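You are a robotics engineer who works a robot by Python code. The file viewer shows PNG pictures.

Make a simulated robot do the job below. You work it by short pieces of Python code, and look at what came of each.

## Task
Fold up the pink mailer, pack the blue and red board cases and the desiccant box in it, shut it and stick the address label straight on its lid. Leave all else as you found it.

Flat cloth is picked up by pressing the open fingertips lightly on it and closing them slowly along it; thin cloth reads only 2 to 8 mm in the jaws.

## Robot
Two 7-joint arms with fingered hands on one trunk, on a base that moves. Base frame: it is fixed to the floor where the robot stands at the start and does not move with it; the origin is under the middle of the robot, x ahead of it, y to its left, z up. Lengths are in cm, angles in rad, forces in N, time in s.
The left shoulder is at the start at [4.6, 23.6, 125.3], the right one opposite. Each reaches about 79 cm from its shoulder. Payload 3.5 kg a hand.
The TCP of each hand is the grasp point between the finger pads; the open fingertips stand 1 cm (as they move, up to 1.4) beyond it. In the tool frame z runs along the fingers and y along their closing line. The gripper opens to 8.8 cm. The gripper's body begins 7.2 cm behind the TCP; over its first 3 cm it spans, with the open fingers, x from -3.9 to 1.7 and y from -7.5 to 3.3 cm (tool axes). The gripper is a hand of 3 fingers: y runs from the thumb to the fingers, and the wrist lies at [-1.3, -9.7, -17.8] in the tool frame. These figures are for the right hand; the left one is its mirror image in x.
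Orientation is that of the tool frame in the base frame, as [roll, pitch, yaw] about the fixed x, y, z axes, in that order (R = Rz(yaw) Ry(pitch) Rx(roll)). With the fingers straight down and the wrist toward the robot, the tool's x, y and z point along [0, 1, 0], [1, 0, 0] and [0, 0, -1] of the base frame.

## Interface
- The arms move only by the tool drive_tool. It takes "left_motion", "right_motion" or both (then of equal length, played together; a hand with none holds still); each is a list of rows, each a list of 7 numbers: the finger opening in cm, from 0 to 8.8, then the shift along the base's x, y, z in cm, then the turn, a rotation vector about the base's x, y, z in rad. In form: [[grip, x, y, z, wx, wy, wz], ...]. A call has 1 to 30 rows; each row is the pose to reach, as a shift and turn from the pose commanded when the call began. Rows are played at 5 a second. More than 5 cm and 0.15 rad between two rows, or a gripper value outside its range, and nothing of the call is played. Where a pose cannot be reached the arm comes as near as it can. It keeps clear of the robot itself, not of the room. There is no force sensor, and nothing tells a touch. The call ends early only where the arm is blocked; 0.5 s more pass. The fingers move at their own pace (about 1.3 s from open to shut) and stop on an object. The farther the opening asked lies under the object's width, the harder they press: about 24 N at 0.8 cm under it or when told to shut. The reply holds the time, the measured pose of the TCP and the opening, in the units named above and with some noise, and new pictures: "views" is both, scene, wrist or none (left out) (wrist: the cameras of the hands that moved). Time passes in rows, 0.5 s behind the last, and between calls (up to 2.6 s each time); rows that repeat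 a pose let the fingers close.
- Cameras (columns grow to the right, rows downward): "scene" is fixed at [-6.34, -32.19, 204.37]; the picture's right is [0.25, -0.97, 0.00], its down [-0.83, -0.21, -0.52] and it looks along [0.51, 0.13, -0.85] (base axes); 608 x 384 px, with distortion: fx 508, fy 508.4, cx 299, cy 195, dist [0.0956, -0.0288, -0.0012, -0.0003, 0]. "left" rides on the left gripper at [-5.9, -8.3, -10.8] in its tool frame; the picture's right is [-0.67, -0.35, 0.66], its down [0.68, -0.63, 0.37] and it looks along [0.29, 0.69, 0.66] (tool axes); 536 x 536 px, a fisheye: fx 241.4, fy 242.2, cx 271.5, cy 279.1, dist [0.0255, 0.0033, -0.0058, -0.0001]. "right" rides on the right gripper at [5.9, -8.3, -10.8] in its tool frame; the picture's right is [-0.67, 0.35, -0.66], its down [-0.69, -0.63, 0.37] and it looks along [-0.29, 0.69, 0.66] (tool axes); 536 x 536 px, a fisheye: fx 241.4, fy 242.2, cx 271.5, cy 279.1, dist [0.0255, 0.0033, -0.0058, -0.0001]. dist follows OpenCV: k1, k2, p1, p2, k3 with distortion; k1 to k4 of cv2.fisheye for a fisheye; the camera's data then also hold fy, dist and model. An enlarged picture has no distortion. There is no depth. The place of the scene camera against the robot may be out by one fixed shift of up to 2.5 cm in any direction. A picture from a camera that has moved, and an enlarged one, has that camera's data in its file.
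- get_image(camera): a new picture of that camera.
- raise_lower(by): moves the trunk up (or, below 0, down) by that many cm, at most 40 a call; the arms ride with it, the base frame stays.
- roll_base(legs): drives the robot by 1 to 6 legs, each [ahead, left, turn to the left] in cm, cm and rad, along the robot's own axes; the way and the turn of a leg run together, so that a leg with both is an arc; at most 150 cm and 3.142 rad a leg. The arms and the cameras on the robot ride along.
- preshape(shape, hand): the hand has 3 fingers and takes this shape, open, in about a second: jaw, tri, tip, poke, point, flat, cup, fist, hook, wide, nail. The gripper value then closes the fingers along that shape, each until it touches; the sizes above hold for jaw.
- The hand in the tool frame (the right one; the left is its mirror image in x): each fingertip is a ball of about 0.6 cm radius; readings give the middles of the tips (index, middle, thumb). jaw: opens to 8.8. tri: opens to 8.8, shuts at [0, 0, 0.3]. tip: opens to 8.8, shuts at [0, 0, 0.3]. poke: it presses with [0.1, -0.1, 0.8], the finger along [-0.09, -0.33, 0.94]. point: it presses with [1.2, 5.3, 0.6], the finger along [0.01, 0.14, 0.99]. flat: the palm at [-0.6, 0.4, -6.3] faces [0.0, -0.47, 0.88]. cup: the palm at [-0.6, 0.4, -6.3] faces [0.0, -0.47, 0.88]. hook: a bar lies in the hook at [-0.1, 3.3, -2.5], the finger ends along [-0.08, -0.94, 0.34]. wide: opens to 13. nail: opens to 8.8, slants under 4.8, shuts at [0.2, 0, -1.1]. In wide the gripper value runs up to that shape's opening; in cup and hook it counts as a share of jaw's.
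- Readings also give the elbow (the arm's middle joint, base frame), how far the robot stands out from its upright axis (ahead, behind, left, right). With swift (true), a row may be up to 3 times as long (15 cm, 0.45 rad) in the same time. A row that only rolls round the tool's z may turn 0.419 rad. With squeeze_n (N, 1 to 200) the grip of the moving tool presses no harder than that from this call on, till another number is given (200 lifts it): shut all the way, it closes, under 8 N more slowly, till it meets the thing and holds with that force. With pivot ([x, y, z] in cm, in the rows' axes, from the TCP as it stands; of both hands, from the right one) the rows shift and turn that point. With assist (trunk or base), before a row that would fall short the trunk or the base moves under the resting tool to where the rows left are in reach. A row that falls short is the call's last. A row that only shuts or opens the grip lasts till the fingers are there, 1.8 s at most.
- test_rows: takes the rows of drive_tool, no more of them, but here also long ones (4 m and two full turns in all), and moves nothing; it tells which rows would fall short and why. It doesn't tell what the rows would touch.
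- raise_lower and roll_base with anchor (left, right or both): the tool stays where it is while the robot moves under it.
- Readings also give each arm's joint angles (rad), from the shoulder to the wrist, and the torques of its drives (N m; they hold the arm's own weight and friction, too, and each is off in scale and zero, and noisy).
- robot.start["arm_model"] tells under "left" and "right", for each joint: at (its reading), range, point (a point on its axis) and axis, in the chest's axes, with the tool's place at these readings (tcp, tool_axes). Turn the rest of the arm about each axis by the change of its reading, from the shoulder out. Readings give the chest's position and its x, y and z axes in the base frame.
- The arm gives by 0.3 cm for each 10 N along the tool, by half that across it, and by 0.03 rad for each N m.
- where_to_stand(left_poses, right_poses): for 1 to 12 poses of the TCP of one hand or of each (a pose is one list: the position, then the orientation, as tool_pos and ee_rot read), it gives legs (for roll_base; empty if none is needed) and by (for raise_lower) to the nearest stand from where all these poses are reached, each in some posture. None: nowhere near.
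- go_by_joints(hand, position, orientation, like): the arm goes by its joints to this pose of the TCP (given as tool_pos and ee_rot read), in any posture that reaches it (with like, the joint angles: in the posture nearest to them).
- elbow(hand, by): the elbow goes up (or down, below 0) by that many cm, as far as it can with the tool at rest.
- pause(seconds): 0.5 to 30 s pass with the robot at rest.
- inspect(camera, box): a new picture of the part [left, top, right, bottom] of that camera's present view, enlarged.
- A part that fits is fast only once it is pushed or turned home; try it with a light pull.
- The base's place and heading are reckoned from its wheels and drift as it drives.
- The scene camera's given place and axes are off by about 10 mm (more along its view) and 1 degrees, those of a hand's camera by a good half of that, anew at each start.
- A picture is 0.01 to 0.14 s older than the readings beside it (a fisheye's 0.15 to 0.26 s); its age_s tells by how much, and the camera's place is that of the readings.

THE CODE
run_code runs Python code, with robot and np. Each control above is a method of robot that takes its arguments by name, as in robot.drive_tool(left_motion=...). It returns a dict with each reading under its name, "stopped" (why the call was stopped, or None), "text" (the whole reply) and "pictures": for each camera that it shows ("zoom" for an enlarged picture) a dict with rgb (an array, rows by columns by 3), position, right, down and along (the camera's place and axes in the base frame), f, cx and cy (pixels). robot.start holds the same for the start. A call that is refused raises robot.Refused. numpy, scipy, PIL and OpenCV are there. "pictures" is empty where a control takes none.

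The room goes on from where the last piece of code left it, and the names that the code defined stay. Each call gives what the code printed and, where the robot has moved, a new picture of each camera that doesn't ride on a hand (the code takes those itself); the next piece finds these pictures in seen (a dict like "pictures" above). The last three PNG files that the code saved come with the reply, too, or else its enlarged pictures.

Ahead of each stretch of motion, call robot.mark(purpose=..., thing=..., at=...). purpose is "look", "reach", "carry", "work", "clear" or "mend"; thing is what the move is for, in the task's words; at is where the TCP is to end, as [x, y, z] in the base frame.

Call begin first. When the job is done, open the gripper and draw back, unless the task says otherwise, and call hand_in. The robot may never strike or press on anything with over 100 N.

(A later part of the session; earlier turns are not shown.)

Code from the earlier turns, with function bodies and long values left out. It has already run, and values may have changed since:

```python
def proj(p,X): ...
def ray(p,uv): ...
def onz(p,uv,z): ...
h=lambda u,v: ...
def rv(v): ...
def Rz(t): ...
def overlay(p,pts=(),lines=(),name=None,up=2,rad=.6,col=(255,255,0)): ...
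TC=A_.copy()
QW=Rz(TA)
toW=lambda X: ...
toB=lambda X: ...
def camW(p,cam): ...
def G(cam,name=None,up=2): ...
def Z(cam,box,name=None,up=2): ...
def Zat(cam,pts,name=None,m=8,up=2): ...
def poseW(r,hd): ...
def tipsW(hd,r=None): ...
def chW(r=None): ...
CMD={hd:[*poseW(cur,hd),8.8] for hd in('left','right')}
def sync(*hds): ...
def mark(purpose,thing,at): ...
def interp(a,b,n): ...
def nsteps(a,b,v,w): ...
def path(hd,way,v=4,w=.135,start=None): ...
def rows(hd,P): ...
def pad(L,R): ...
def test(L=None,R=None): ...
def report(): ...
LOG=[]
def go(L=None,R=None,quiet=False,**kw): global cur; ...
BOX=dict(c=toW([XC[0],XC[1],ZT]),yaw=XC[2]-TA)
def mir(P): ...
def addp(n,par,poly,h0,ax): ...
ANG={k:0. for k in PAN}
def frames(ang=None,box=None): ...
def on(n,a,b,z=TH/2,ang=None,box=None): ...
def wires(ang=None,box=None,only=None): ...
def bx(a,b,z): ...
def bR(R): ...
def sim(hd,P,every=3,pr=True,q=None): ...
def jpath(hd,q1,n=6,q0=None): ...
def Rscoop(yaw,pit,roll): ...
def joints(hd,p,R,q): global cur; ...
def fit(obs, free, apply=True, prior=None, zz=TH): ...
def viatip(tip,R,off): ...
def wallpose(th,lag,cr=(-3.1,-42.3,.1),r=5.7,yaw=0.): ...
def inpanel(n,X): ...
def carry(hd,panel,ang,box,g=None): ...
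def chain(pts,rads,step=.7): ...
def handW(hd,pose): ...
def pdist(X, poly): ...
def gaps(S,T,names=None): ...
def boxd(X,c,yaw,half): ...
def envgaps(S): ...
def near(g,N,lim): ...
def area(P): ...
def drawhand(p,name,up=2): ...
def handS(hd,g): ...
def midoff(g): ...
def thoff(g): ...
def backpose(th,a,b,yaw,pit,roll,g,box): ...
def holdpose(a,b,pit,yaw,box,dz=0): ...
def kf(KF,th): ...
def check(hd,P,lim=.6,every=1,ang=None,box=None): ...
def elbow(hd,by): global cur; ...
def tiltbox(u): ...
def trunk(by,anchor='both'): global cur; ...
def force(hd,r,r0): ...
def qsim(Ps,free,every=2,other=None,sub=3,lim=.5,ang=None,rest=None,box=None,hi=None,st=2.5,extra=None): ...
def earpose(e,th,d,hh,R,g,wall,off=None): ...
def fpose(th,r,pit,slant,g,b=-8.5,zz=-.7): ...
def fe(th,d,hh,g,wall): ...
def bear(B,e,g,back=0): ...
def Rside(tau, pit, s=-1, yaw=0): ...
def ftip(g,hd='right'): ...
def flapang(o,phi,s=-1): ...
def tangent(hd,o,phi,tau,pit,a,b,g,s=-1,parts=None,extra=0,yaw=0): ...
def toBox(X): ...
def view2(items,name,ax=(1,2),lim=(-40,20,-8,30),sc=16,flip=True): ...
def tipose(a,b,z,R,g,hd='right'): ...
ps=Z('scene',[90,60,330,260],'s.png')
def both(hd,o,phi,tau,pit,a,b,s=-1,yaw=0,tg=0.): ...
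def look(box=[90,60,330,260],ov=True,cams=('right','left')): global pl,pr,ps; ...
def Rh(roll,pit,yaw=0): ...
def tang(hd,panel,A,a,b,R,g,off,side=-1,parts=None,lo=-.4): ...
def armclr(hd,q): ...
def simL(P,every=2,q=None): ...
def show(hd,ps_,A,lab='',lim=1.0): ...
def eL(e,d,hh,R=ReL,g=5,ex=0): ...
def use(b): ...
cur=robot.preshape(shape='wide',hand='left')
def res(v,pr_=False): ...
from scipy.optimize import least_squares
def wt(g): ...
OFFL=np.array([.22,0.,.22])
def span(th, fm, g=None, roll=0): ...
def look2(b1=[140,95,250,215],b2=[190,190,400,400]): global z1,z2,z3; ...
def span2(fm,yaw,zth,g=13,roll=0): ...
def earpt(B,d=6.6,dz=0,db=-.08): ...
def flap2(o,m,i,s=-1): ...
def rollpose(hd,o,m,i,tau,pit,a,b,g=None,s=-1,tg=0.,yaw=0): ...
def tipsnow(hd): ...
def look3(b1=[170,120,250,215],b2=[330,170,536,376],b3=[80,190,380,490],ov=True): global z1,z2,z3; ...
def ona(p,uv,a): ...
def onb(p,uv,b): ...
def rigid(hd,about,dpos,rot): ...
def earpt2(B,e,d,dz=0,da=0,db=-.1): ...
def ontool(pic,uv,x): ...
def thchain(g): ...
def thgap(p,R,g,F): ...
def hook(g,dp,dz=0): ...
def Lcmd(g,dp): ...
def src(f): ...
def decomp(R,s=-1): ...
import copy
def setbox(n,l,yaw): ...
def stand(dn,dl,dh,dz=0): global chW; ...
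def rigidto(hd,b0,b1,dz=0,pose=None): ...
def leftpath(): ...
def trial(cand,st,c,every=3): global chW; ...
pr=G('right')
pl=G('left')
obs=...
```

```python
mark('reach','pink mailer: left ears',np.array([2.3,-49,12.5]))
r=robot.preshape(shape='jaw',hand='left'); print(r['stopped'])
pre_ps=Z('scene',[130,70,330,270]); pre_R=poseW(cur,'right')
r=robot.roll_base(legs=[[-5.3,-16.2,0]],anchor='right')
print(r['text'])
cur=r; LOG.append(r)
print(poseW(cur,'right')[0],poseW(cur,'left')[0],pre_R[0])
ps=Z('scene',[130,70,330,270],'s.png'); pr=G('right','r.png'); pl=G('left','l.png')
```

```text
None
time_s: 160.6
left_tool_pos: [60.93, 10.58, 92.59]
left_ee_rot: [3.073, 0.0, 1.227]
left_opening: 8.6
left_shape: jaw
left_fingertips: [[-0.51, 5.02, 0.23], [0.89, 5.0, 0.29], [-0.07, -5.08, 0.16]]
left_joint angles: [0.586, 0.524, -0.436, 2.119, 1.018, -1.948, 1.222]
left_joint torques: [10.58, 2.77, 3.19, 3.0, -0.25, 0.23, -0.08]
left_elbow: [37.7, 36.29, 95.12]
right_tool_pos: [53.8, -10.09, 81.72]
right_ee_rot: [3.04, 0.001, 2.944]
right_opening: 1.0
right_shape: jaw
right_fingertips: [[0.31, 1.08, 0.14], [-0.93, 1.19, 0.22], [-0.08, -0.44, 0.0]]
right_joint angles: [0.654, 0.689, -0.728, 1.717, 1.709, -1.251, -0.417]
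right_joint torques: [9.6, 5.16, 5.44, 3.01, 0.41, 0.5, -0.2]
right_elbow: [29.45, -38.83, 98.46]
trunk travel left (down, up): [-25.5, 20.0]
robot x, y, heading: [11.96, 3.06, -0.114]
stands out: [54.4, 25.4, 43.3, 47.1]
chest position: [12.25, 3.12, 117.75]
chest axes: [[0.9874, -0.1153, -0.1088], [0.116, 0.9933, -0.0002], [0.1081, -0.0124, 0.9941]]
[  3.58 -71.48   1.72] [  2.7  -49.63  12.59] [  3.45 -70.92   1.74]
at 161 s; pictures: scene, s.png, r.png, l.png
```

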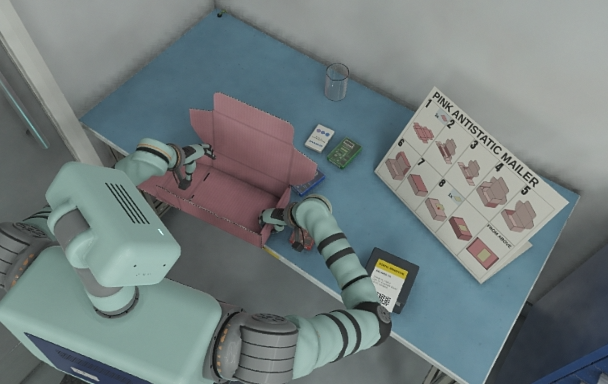

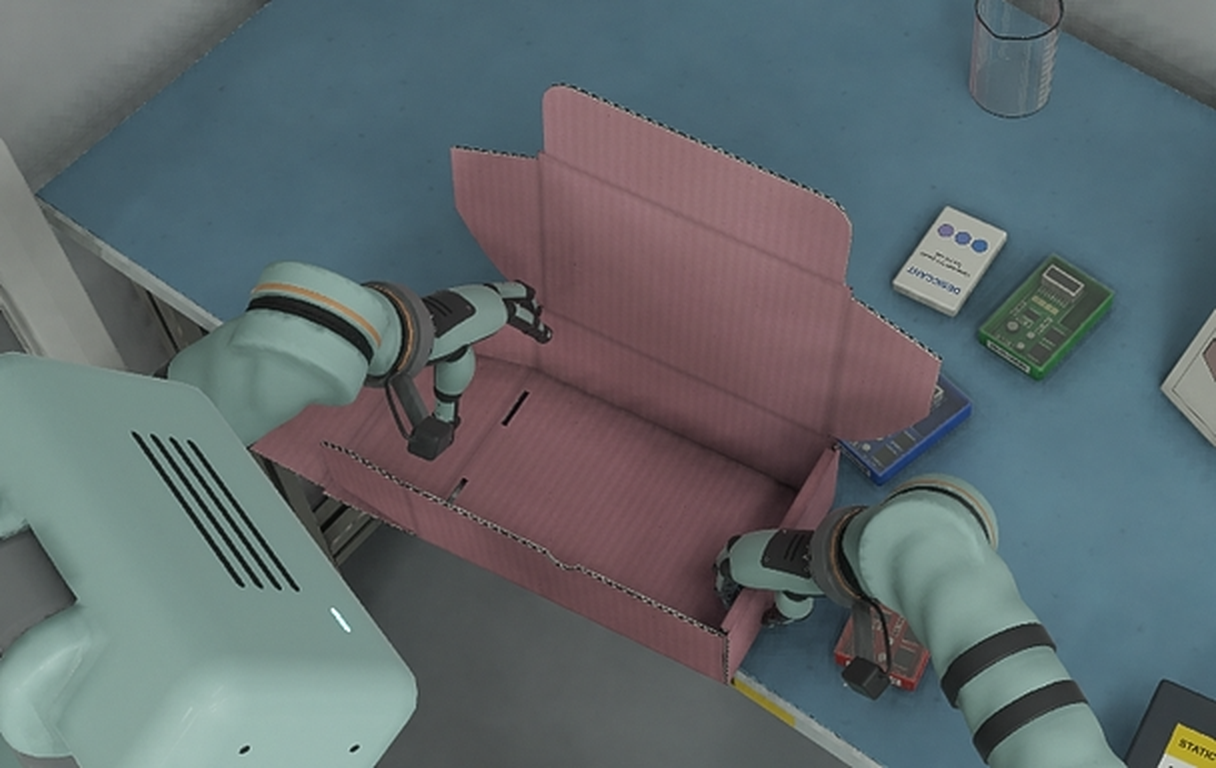

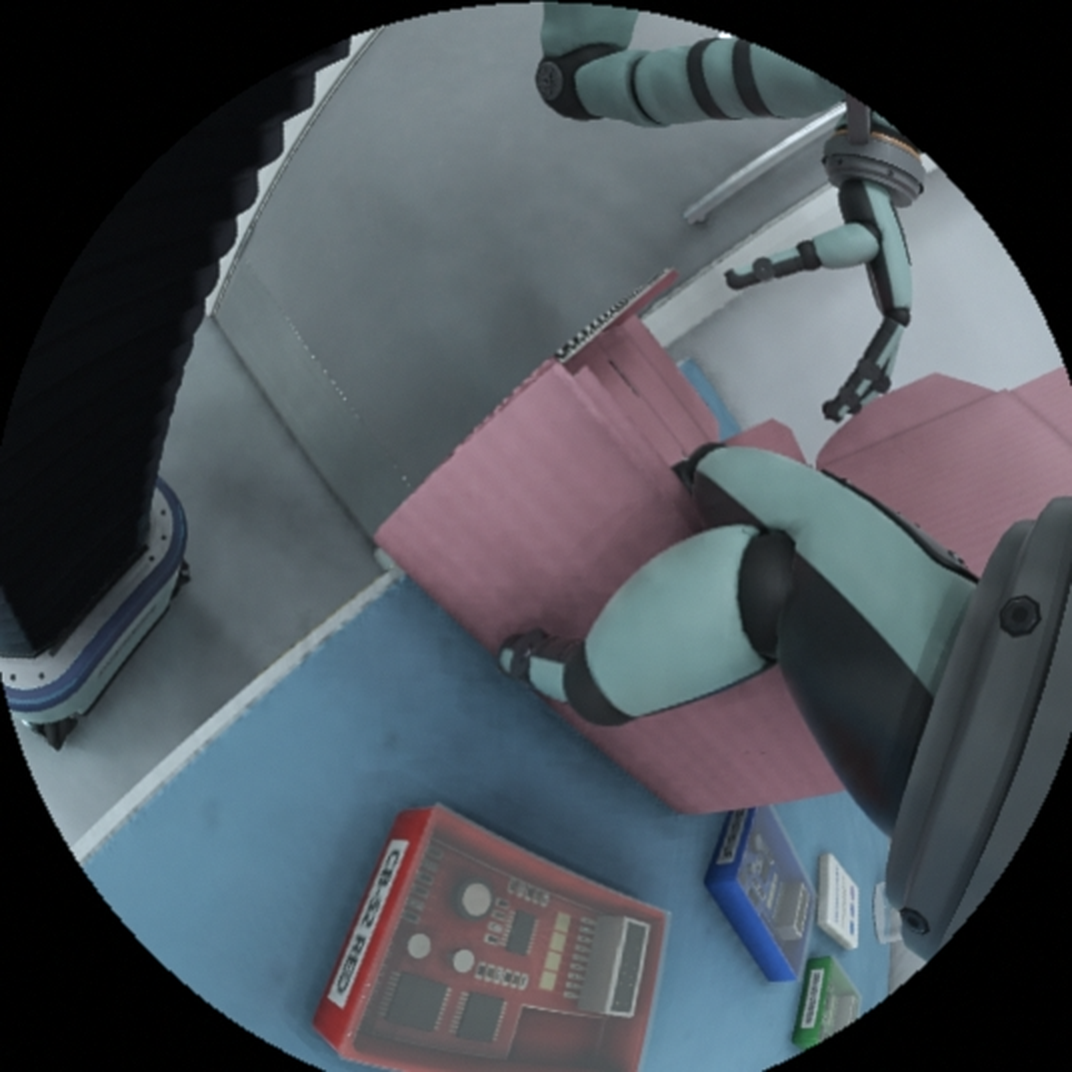

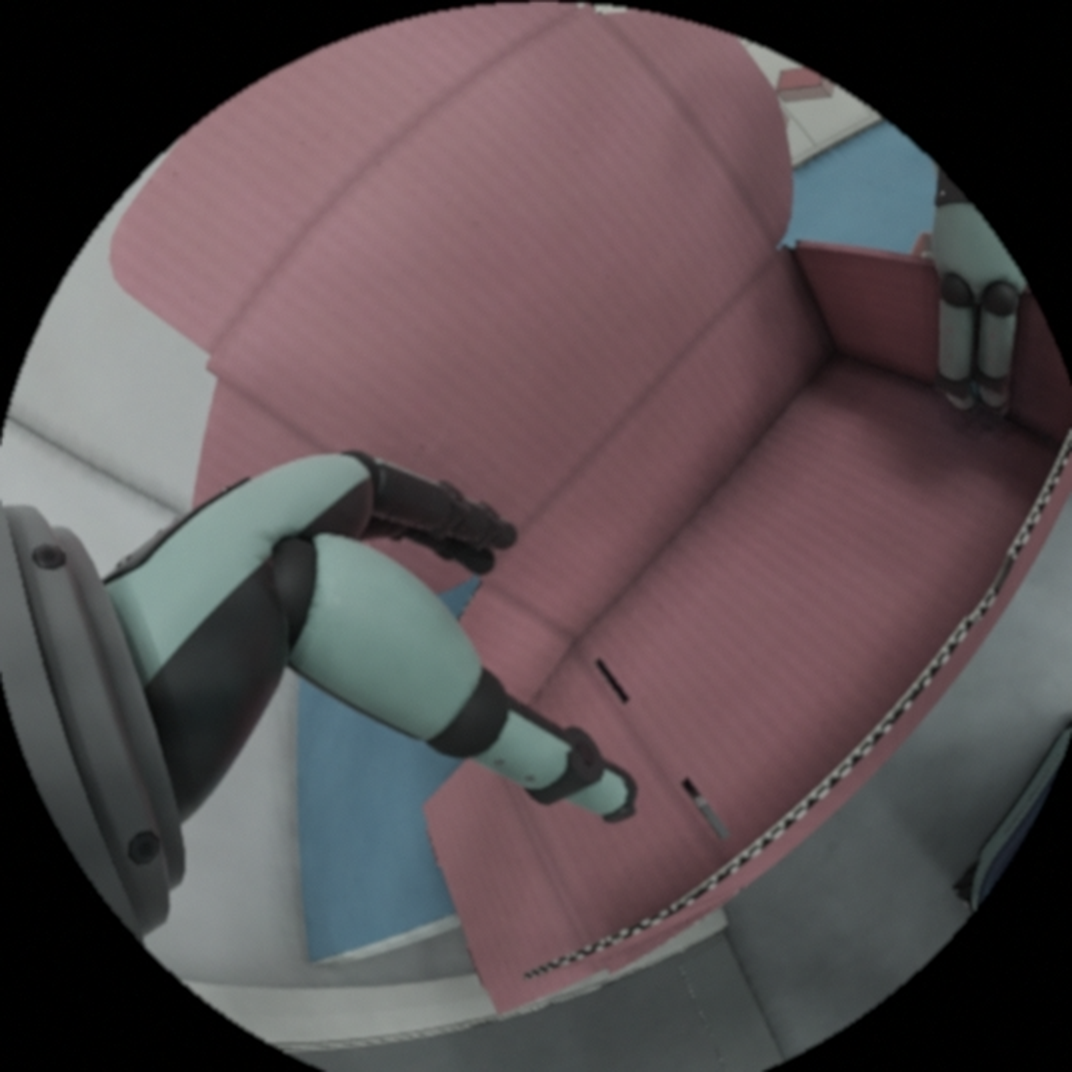

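```python
QW0,TC0=QW.copy(),TC.copy()
camW_old=camW
def camW(p,cam):
    global QW,TC
    if cam!='scene': return camW_old(p,cam)
    a,b=QW,TC; QW,TC=QW0,TC0
    try: return camW_old(p,cam)
    finally: QW,TC=a,b
def movecam(pic,Q,t):
    q=dict(pic); q['position']=Q@pic['position']+t
    for k in ('right','down','along'): q[k]=Q@pic[k]
    return q
def camthen(pic,hd,r_then):
    p1,R1=poseW(cur,hd)[:2]; p0,R0=poseW(r_then,hd)[:2]
    Q=R0@R1.T
    return movecam(pic,Q,p0-Q@p1)
prb=camthen(pr,'right',LOG[-2]); plb=camthen(pl,'left',LOG[-2])
cB=toW(np.array([11.96,3.06,80.])); cB[2]=0
FE=[(prb,(430,826),pr,(440,803),2.2),(prb,(665,929),pr,(670,913),2.2),(prb,(305,1047),pr,(313,1025),0.1),(prb,(392,832),pr,(402,812),0.1),(prb,(770,991),pr,(771,979),0.1),(prb,(705,888),pr,(707,880),0.1),
    (prb,(853,958),pr,(854,949),1.5),(prb,(692,222),pr,(692,222),12.8),(plb,(391,941),pl,(310,962),0.0)]
def dres(x,v=False):
    Q=Rz(x[2]); t=cB+np.array([x[0],x[1],0])-Q@cB; out=[]
    for pa,ua,pb,ub,z in FE:
        if z>10:
            X=np.array([-15.5,-12.8,12.8]); d=ray(pa,h(*ua)); X=pa['position']+d/np.linalg.norm(d)*np.linalg.norm(X-pa['position'])
        else: X=onz(pa,h(*ua),z)
        e=np.array(proj(movecam(pb,Q,t),X)).ravel()-np.array(h(*ub))
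        if v: print(np.round(X,1),np.round(e,1))
        out+=list(e)
    return np.array(out)
dres([0,0,0],True)
s=least_squares(dres,[0,0,0],loss='soft_l1'); print(s.x); _=dres(s.x,True)
```

```text
[  4.  -77.1   2.2] [ 0.5 -0.1]
[ 12.6 -75.    2.2] [-0.5 -1.2]
[  5.6 -82.6   0.1] [1.7 1.1]
[  4.2 -77.1   0.1] [0.1 0.1]
[ 26.9 -72.9   0.1] [ 0.6 -0.2]
[ 17.6 -70.8   0.1] [ 0.1 -3. ]
[ 39.  -67.2   1.5] [-0.  -0.5]
[-14.9 -12.7  13.2] [-0.8 -1.3]
[ 0.4 -0.3  0. ] [ 0.6 -0.1]
[ 0.01 -0.16  0.  ]
[  4.  -77.1   2.2] [-0.  -0.2]
[ 12.6 -75.    2.2] [-0.8 -0.7]
[  5.6 -82.6   0.1] [0.6 1. ]
[  4.2 -77.1   0.1] [-0.4  0. ]
[ 26.9 -72.9   0.1] [0.4 0.7]
[ 17.6 -70.8   0.1] [-0.  -2.4]
[ 39.  -67.2   1.5] [-0.1  0.4]
[-14.9 -12.7  13.2] [-0.2 -0.6]
[ 0.4 -0.3  0. ] [ 0.4 -1.3]
at 161 s; pictures: none, as the robot has not moved
```

```python
print(s.x.round(4))
def applydrift(x,c):
    global QW,TC
    Q=Rz(x[2]); t=c+np.array([x[0],x[1],0])-Q@c
    chk=Q@toW(np.array([50.,0,90]))+t
    QW=QW@Q.T; TC=TC-t@QW.T
    print(chk,toW(np.array([50.,0,90])))
applydrift(s.x,cB)
ps=Z('scene',[130,70,330,270],'s.png'); pr=G('right'); pl=G('left')
print(OFFL)
for hd in ('left','right'):
    p,R=poseW(cur,hd)[:2]
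    CMD[hd]=[p-(np.array([0.25,0,0.07]) if hd=='left' else np.array([0.08,0,0])),R,8.8 if hd=='left' else 0]
obs=[(ps,(252,448),'iL',-7.52,28.72,0.2),(ps,(727,685),'base',-8.17,-12.65,0.0),(ps,(452,148),'wL',28.55,18.33,0.1),(ps,(940,359),'wR',28.55,-18.33,0.1),
(ps,(322,444),'eFL',-14.05,20.05,0.1),(ps,(527,393),'base',5.95,11.95,0.2),(ps,(503,424),'base',2.65,11.95,0.2),(ps,(724,635),'F',-15.8,-12.28,0.1),(ps,(541,155),'lid',31.5,11.5,0.1),
(pr,(376,534),'base',-8.17,-12.65,0.0),(pr,(684,813),'base',8.17,-12.65,0.0),(pr,(552,361),'oR',-8.17,-20.4,0.0),(pr,(774,419),'eBL',14.05,20.05,0.1),(pr,(936,373),'wL',22.75,18.33,0.1),
(pl,(423,806),'iL',7.52,28.72,0.2),(pl,(500,1016),'iL',-7.52,28.72,0.2),(pl,(599,661),'base',5.95,11.95,0.2),(pl,(627,701),'base',2.65,11.95,0.2),(pl,(686,781),'base',-2.65,11.95,0.2),(pl,(525,976),'eFL',-14.05,20.05,0.1),
(pl,(779,248),'B',15.9,-11.5,0.1),(pl,(210,366),'lid',31.5,11.5,0.1),(pl,(836,351),'base',8.07,-11.8,0.2)]
ANG.update(F=90,eFL=10,B=85,lid=3)
fit(obs,['n','l','z','yaw','roll','B','F','eBL','eFL','oL','lid','oR'])
print(BOX,{k:round(float(v),1) for k,v in ANG.items()})
overlay(ps,lines=wires(),name='s.png'); overlay(pl,lines=wires(),name='l.png'); overlay(pr,lines=wires(),name='r.png')
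print(toBox(tipsnow('right')),toBox(tipsnow('left')))
```

```text
[ 0.01 -0.16  0.  ]
[ -3.66 -63.48  10.  ] [ -3.66 -63.48  10.  ]
[0.22 0.   0.22]
{'n': 4.5, 'l': -58.6, 'z': 1.0, 'yaw': 9.1, 'roll': 3.2, 'B': 83.1, 'F': 89.8, 'eBL': 14.8, 'eFL': 6.1, 'oL': -2.1, 'lid': 3.2, 'oR': 87.1}
res [1.38 0.28 0.29 0.4  0.37 0.41 0.34 0.11 0.24 0.3  0.32 0.04 0.14 5.56 0.2  0.09 0.08 0.17 0.14 0.24 0.01 0.43 0.14]
{'c': array([  4.47, -58.63,   0.99]), 'yaw': np.float64(0.159099182677781), 'pitch': np.float64(-0.00028967277621092517), 'roll': np.float64(0.056633302234688696)} {'base': 0.0, 'F': 89.8, 'B': 83.1, 'lid': 3.2, 'tuck': 0.0, 'eBL': 14.8, 'eFL': 6.1, 'wL': 0.0, 'oL': -2.1, 'mL': 0.0, 'iL': 0.0, 'eBR': 90.0, 'eFR': 90.0, 'wR': 0.0, 'oR': 87.1, 'mR': 88.0, 'iR': 92.0}
[[ -3.14 -11.47   0.61]
 [ -1.93 -11.41   0.61]
 [ -2.7  -13.01   0.61]] [[ 4.54  8.04 11.81]
 [ 4.75  9.42 11.71]
 [-5.26  9.77 11.21]]
at 161 s; pictures: scene, s.png, l.png, r.png
```

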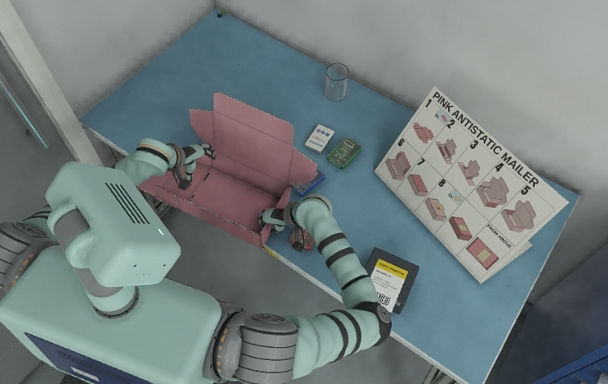

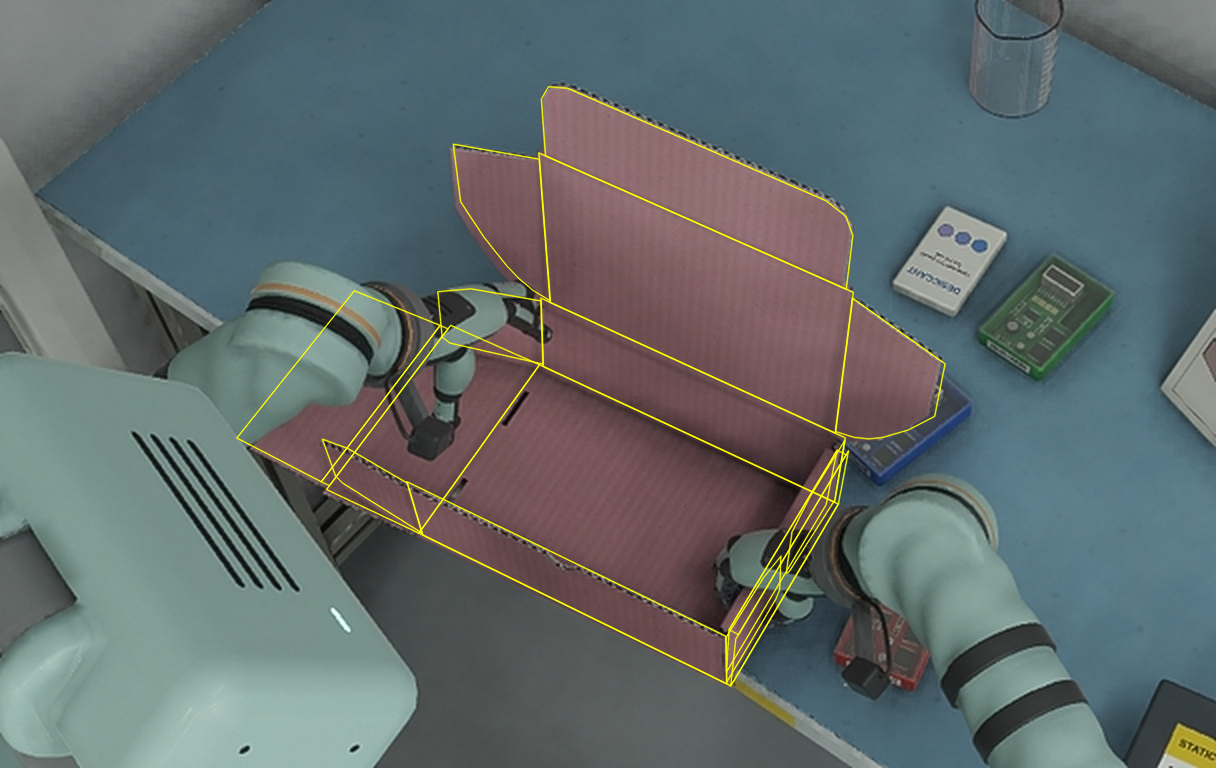

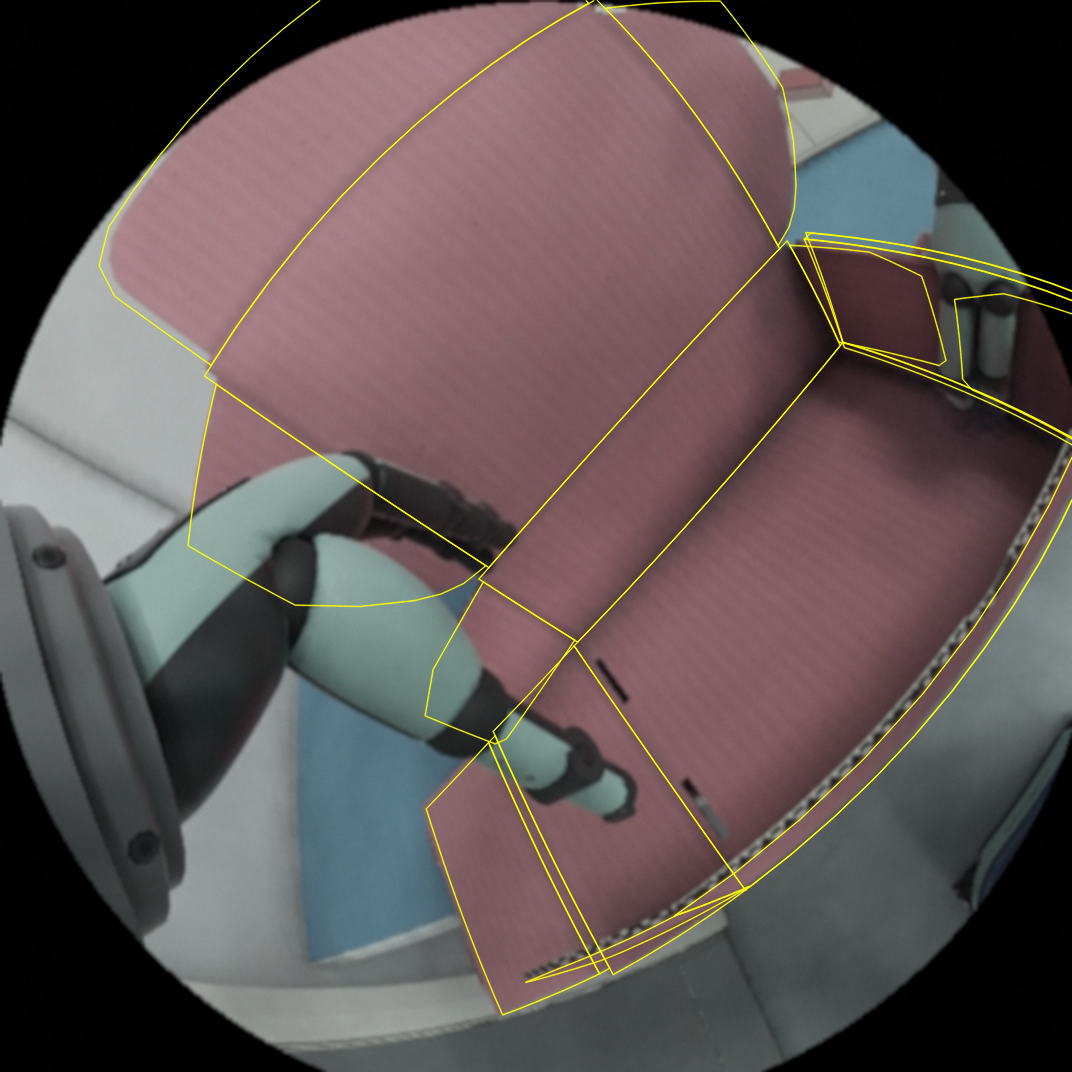

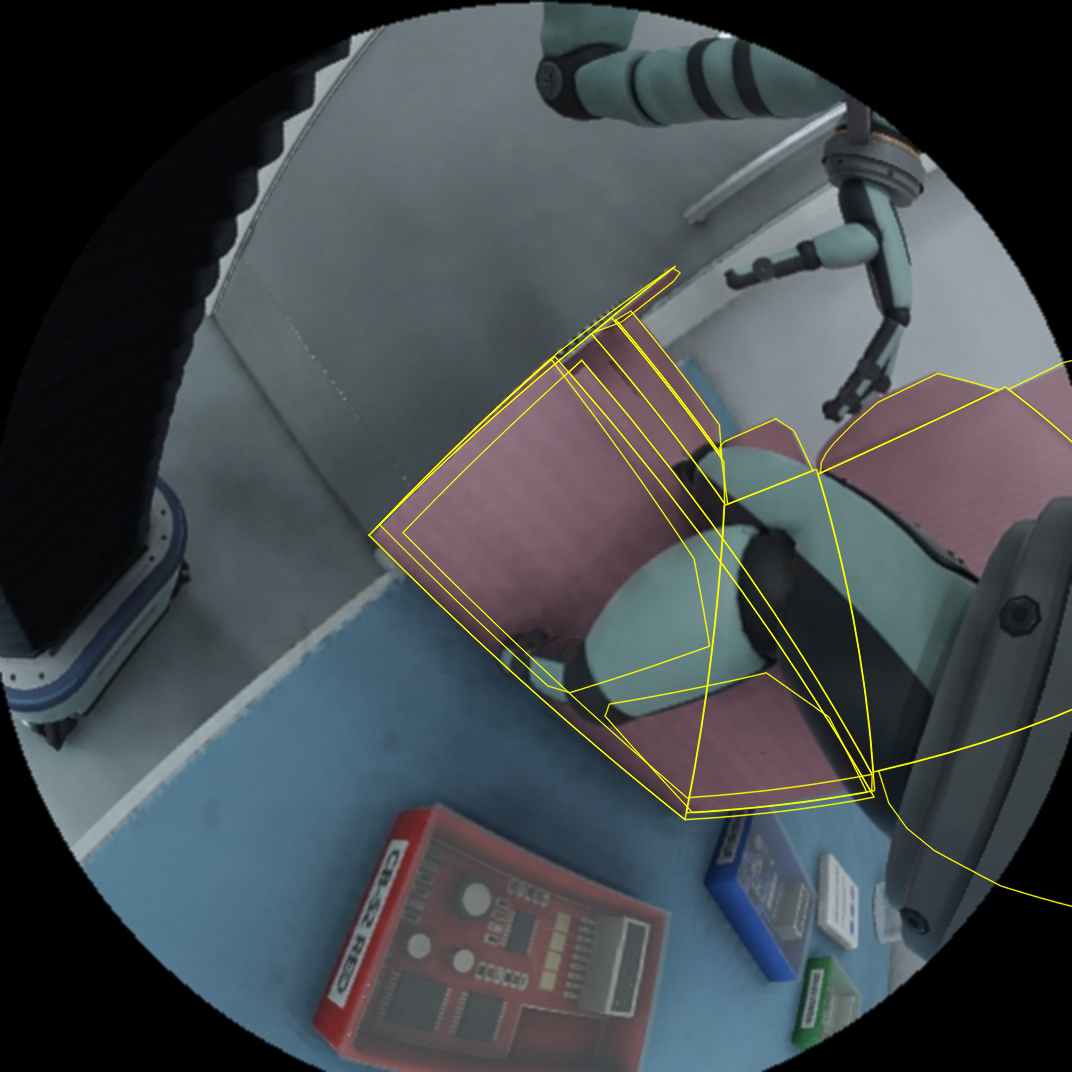

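```python
BOXt=copy.deepcopy(BOX)
edge=on('base',-3,-12.6,0.0)
e_a=Rz(BOX['yaw'])@np.array([1.,0,0]); e_b=Rz(BOX['yaw'])@np.array([0.,1,0])
Q=rv(-BOX['roll']*e_a)
p,R,g=CMD['right']
Rlev=(edge+Q@(p-edge)+np.array([0,0,-0.5]),Q@R,0)
c2=edge+Q@(BOX['c']-edge); print(c2,Rlev[0])
BOX.update(c=np.array([c2[0],c2[1],0.]),roll=0,pitch=0)
ANG.update(oL=0,oR=90,B=84,lid=3)
OFFL=np.array([0.22,0,0.1])
def off(P,o=None):
    o=OFFL if o is None else o
    return [(x[0]-o,)+tuple(x[1:]) for x in P]
Re=Rh(-10,10,5)
keys=[(15,6.3),(40,6.2),(65,6.0),(90,5.8),(115,5.6),(140,5.5),(160,5.5),(173,5.5)]
SW=[eL(e,d,5.6,Re,5) for e,d in keys]
for (e,d),w in zip(keys,SW):
    A=dict(ANG); A['eBL']=e
    print(e,toBox(w[0]+w[1]@ftip(5,'left'))); check('left',[w],ang=A,lim=1.5)
s0=SW[0]
app=[(s0[0]+0.2*e_a+np.array([0,0,4.0]),Re,5),(s0[0]+0.5*e_a,Re,5,2)]
P=path('left',app)
check('left',P,lim=1.2)
P2=path('left',[w+(2.5,) if len(w)==3 else w for w in map(tuple,SW)],start=P[-1])
simL(P+P2,every=3)
```

```text
[  4.46 -58.61   0.28] [  3.49 -71.39   1.21]
15 [ 8.06 18.61  5.74]
   left 0 eBL/index 0.0 
40 [ 5.71 17.8   5.99]
   left 0 eBL/index 0.0 
65 [ 3.9  16.01  6.18]
   left 0 eBL/index 0.0 
90 [ 2.99 13.69  6.28]
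   left 0 eBL/index 0.0 
115 [ 3.14 11.14  6.26]
   left 0 eBL/index 0.0 
140 [4.35 8.82 6.13]
   left 0 eBL/index 0.0 
160 [5.99 7.44 5.96]
   left 0 eBL/index 0.0 
173 [7.29 6.92 5.82]
   left 0 B/index 0.8 lid/index 0.8 eBL/index 0.0 
   left 2 wL/index 0.5 
   left 3 eBL/index 1.0 wL/index 0.7 
   left 4 eBL/index 0.4 wL/index 1.0 
   left 5 eBL/index 0.5 
  2 [ 0.48  0.59 -0.27  1.9   0.83 -1.46  1.06] err 0.0 elb [-32. -32.  15.] wr [ -6. -39.  25.] handle 23.1 post 28.8 maxl -32.1
  5 [ 0.44  0.57 -0.31  1.82  0.74 -1.32  1.  ] err 0.0 elb [-33. -33.  14.] wr [ -6. -39.  21.] handle 23.6 post 29.1 maxl -32.9
  8 [ 0.35  0.56 -0.32  1.98  0.71 -1.41  1.08] err 0.0 elb [-36. -34.  13.] wr [-10. -41.  21.] handle 25.7 post 31.5 maxl -33.5
  11 [ 0.33  0.47 -0.39  2.05  0.62 -1.52  1.17] err 0.0 elb [-36. -36.  11.] wr [-11. -46.  21.] handle 29.1 post 35.4 maxl -36.1
  14 [ 0.39  0.38 -0.44  1.99  0.55 -1.55  1.21] err 0.0 elb [-33. -38.  11.] wr [ -9. -49.  21.] handle 30.7 post 37.2 maxl -38.5
  16 [ 0.48  0.33 -0.47  1.86  0.52 -1.51  1.21] err 0.0 elb [-30. -40.  11.] wr [ -6. -51.  21.] handle 30.6 post 37.1 maxl -39.7
at 161 s; pictures: none, as the robot has not moved
```

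```python
r0=dict(cur)
app=[(s0[0]+1.2*e_b+np.array([0,0,3.0]),Re,5),(s0[0]+0.6*e_a+0.2*e_b,Re,5,1.6)]
P=path('left',off(app))
check('left',off(P,-OFFL),lim=1.0)
Rp=interp(tuple(CMD['right']),Rlev,3)
mark('mend','pink mailer: back-left ear',P[-1][0])
go(L=P,R=Rp)
print(force('right',cur,r0))
look(box=[130,70,330,270])
```

```text
left 4 eBL/index 0.8 
   left 5 eBL/index 0.5 
   left 6 eBL/index 0.6 
  msg ["left joints allow a turn about the tool's z of: [4.712, -1.92]", "right joints allow a turn about the tool's z of: [2.094, -3.84]"]
t 162.4
  left W [  7.04 -39.51   5.63] err [0.15 0.14 0.19] [ 0.1 -0.1 -0.3] open 4.83 elb [-33. -33.  14.] 
     q [0.429, 0.576, -0.297, 1.819, 0.75, -1.307, 0.977] tq [9.91, 3.83, 2.94, 3.91, -0.29, 0.32, 0.01]
  right W [  3.53 -71.36   1.67] err [0.04 0.03 0.46] [-0.  0. -0.] open 1.01 elb [  -8. -106.   19.] 
     q [0.693, 0.684, -0.763, 1.712, 1.677, -1.285, -0.353] tq [6.62, 5.95, 2.85, 0.95, -0.62, -0.14, -0.32]
[-1.   -0.24  9.04]
at 162 s; pictures: scene, r.png, s.png, l.png
```

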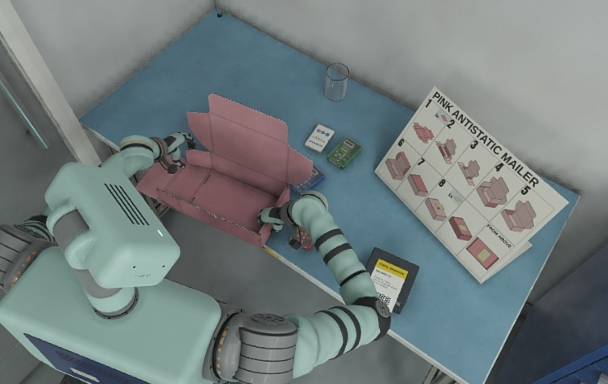

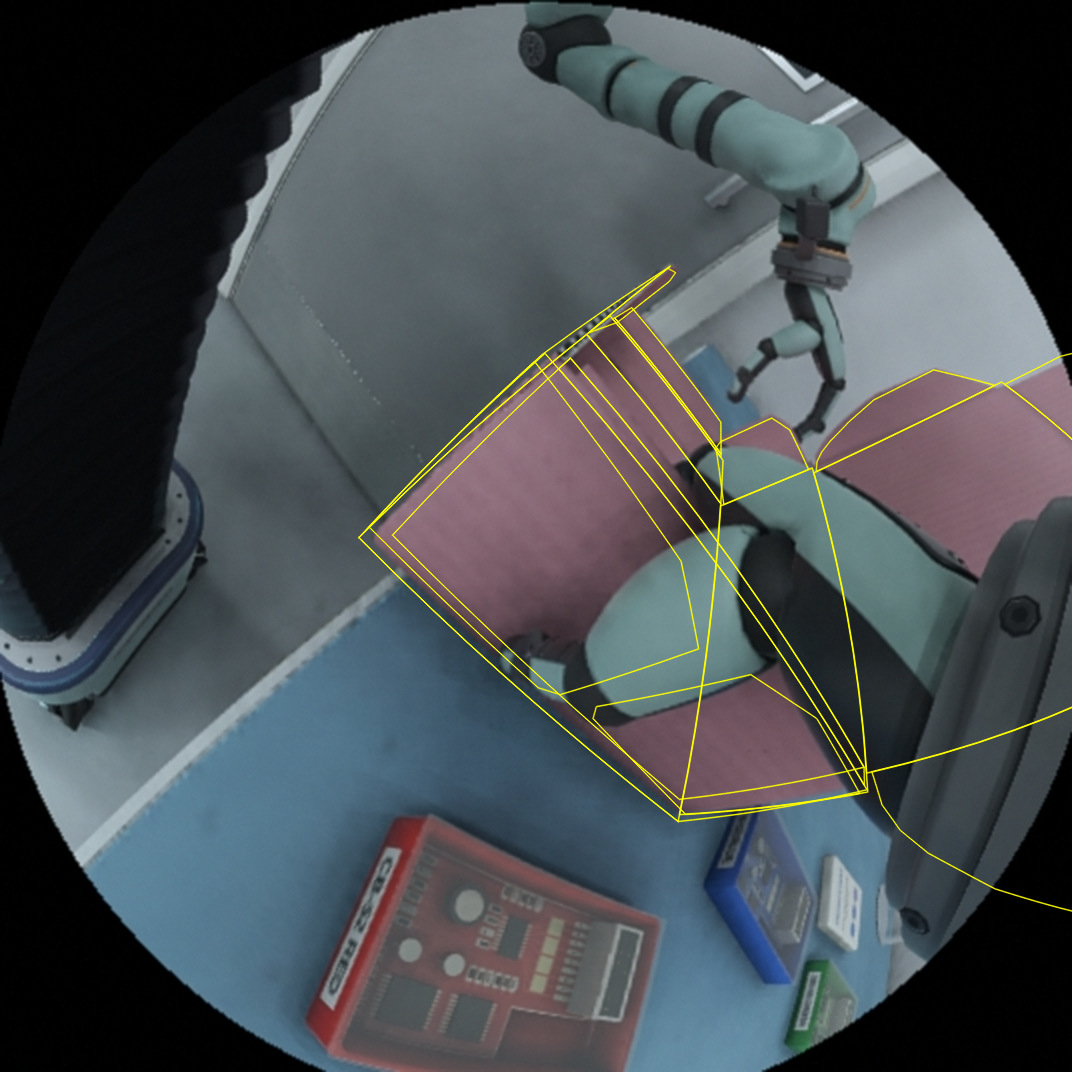

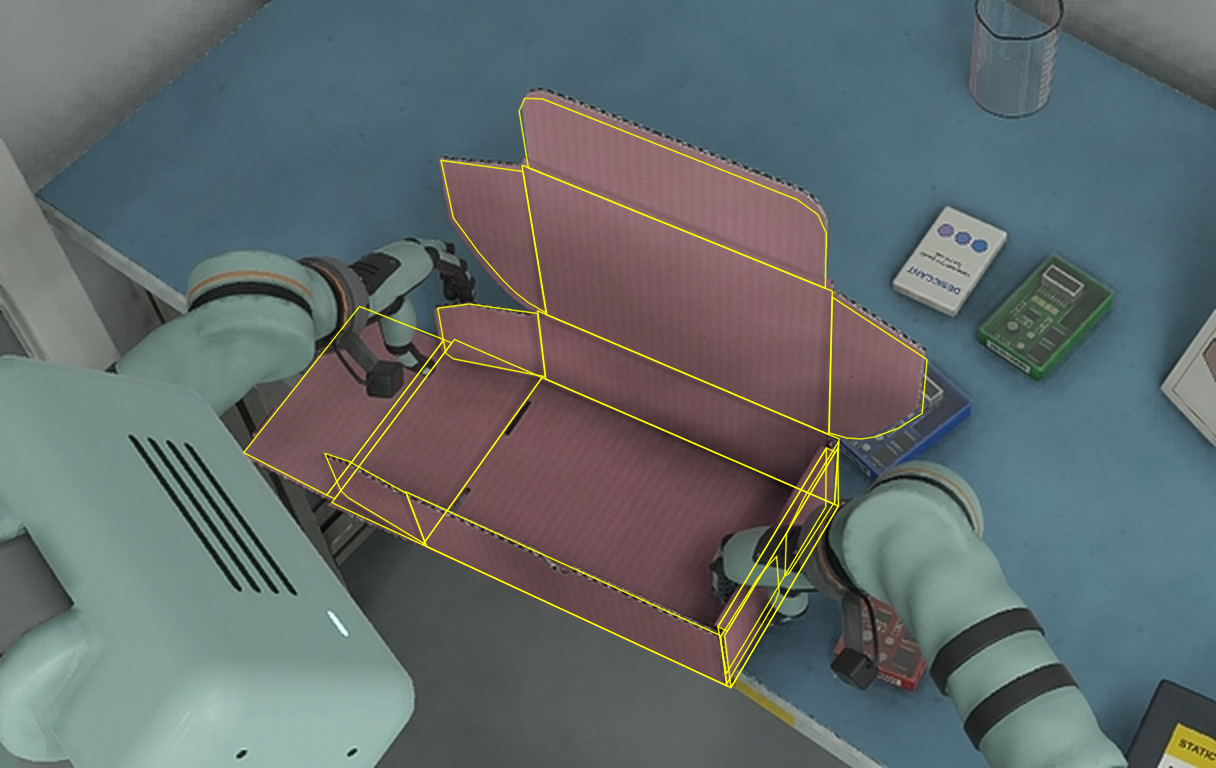

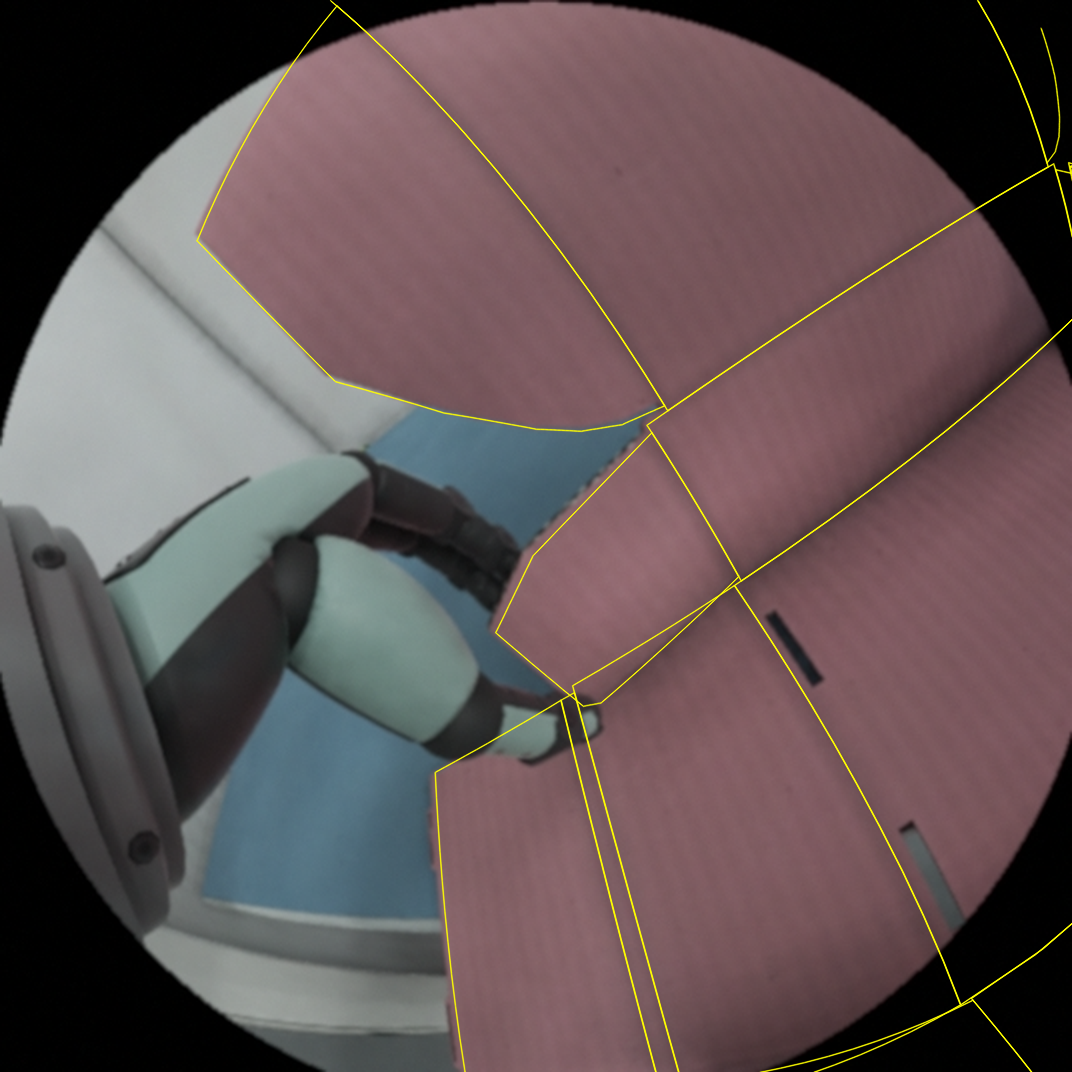

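```python
def eF(e,d,hh,R,g):
    A=dict(ANG); A['eFL']=e
    return tang('left','eFL',A,-(8.17+hh),12.28+d,R,g,ftip(g,'left'),parts=('index','middle'))
keys=[(15,6.3),(40,6.2),(65,6.0),(90,5.8),(115,5.6),(140,5.5),(160,5.5),(171,5.5),(175,5.5)]
SW=[tuple(eL(e,d,5.6,Re,5)) for e,d in keys]
Rf=Rh(-10,3,0)
f0=tuple(eF(6,6.0,5.6,Rf,6)); print(toBox(f0[0]+f0[1]@ftip(6,'left')))
w=eL(160,5.5,5.6,Re,5)
way=[x+(2.5,) for x in SW]+[SW[-1]+(2.5,),(w[0]+np.array([0,0,3.8]),Re,5,2.5),(f0[0]-0.6*e_a+np.array([0,0,4.0]),Rf,6),(f0[0]-0.6*e_a,Rf,6,2)]
P=path('left',off(way))
A=dict(ANG); A['eBL']=88
print(len(P)); check('left',off(P[-10:],-OFFL),ang=A,lim=1.0)
simL(P,every=4); test(L=P)
```

```text
[-8.46 18.34  5.7 ]
22
   left 0 B/index 0.5 lid/index 0.6 
   left 8 eFL/index 0.9 
   left 9 eFL/index 0.6 
  3 [ 0.32  0.54 -0.32  2.01  0.69 -1.42  1.09] err 0.0 elb [-37. -34.  12.] wr [-11. -42.  21.] handle 26.8 post 32.7 maxl -34.3
  7 [ 0.36  0.4  -0.42  2.02  0.57 -1.53  1.18] err 0.0 elb [-35. -38.  11.] wr [-10. -48.  21.] handle 30.6 post 37.0 maxl -38.0
  11 [ 0.48  0.32 -0.46  1.85  0.51 -1.5   1.19] err 0.0 elb [-31. -40.  12.] wr [ -6. -51.  21.] handle 31.0 post 37.4 maxl -40.0
  15 [ 0.39  0.37 -0.36  2.11  0.7  -1.73  1.2 ] err 0.0 elb [-33. -39.  11.] wr [-10. -48.  25.] handle 30.7 post 37.1 maxl -38.6
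  19 [ 0.01  0.65 -0.07  2.45  1.08 -1.73  1.08] err 0.0 elb [-47. -33.  13.] wr [-22. -40.  27.] handle 28.2 post 34.3 maxl -32.8
  21 [-0.06  0.59 -0.11  2.37  0.94 -1.57  0.93] err 0.0 elb [-49. -35.  12.] wr [-22. -40.  23.] handle 28.2 post 34.3 maxl -34.9
test 22 ['every row is in reach']
at 162 s; pictures: scene
```

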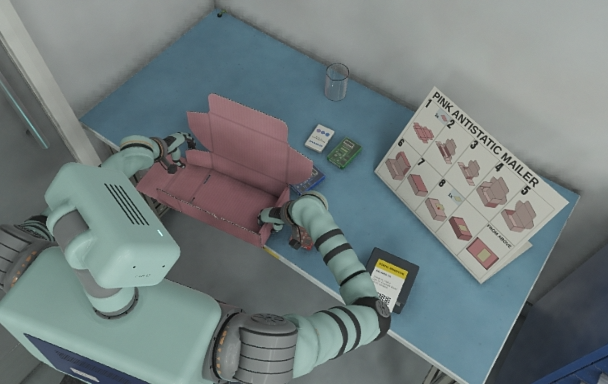

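```python
r0=dict(cur)
mark('work','pink mailer: back-left ear',P[12][0])
go(L=P[:13])
print(force('left',cur,r0))
zA=Z('left',[180,150,420,390],'a.png')
mark('reach','pink mailer: front-left ear',P[-1][0])
go(L=P[13:])
ANG['eBL']=88
ps=Z('scene',[130,110,270,230]); pl=G('left')
overlay(ps,lines=wires(),name='s.png'); overlay(pl,lines=wires(),name='l.png')
```

```text
msg ["left joints allow a turn about the tool's z of: [5.061, -0.873]"]
t 165.4
  left W [  7.75 -51.69   5.49] err [ 0.11 -0.08 -0.01] [-0.1  0.1 -0.1] open 4.83 elb [-30. -40.  12.] 
     q [0.473, 0.314, -0.45, 1.866, 0.518, -1.515, 1.183] tq [9.23, 1.52, 2.24, 4.33, -0.43, 0.29, 0.08]
  right W [  3.79 -71.33   1.49] err [0.3  0.05 0.28] [-0.1  0.  -0.3] open 1.02 elb [  -8. -106.   19.] 
     q [0.695, 0.682, -0.764, 1.71, 1.676, -1.285, -0.347] tq [6.26, 5.38, 1.92, 1.38, -0.28, -0.47, -0.29]
[1.1  3.11 0.37]
  msg ["left joints allow a turn about the tool's z of: [5.061, -1.222]"]
t 168.4
  left W [-10.79 -42.87   6.09] err [ 0.32 -0.19  0.35] [ 0.  -0.1 -0.1] open 5.81 elb [-48. -35.  12.] 
     q [-0.058, 0.588, -0.108, 2.386, 0.949, -1.587, 0.944] tq [2.83, 3.56, 1.98, 3.89, -0.13, 0.28, 0.04]
  right W [  3.78 -71.32   1.48] err [0.29 0.06 0.27] [-0.1 -0.  -0.1] open 1.02 elb [  -8. -106.   19.] 
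     q [0.693, 0.682, -0.763, 1.707, 1.677, -1.285, -0.353] tq [6.18, 5.14, 2.05, 1.55, -0.18, -0.2, -0.29]
at 168 s; pictures: scene, a.png, s.png, l.png
```

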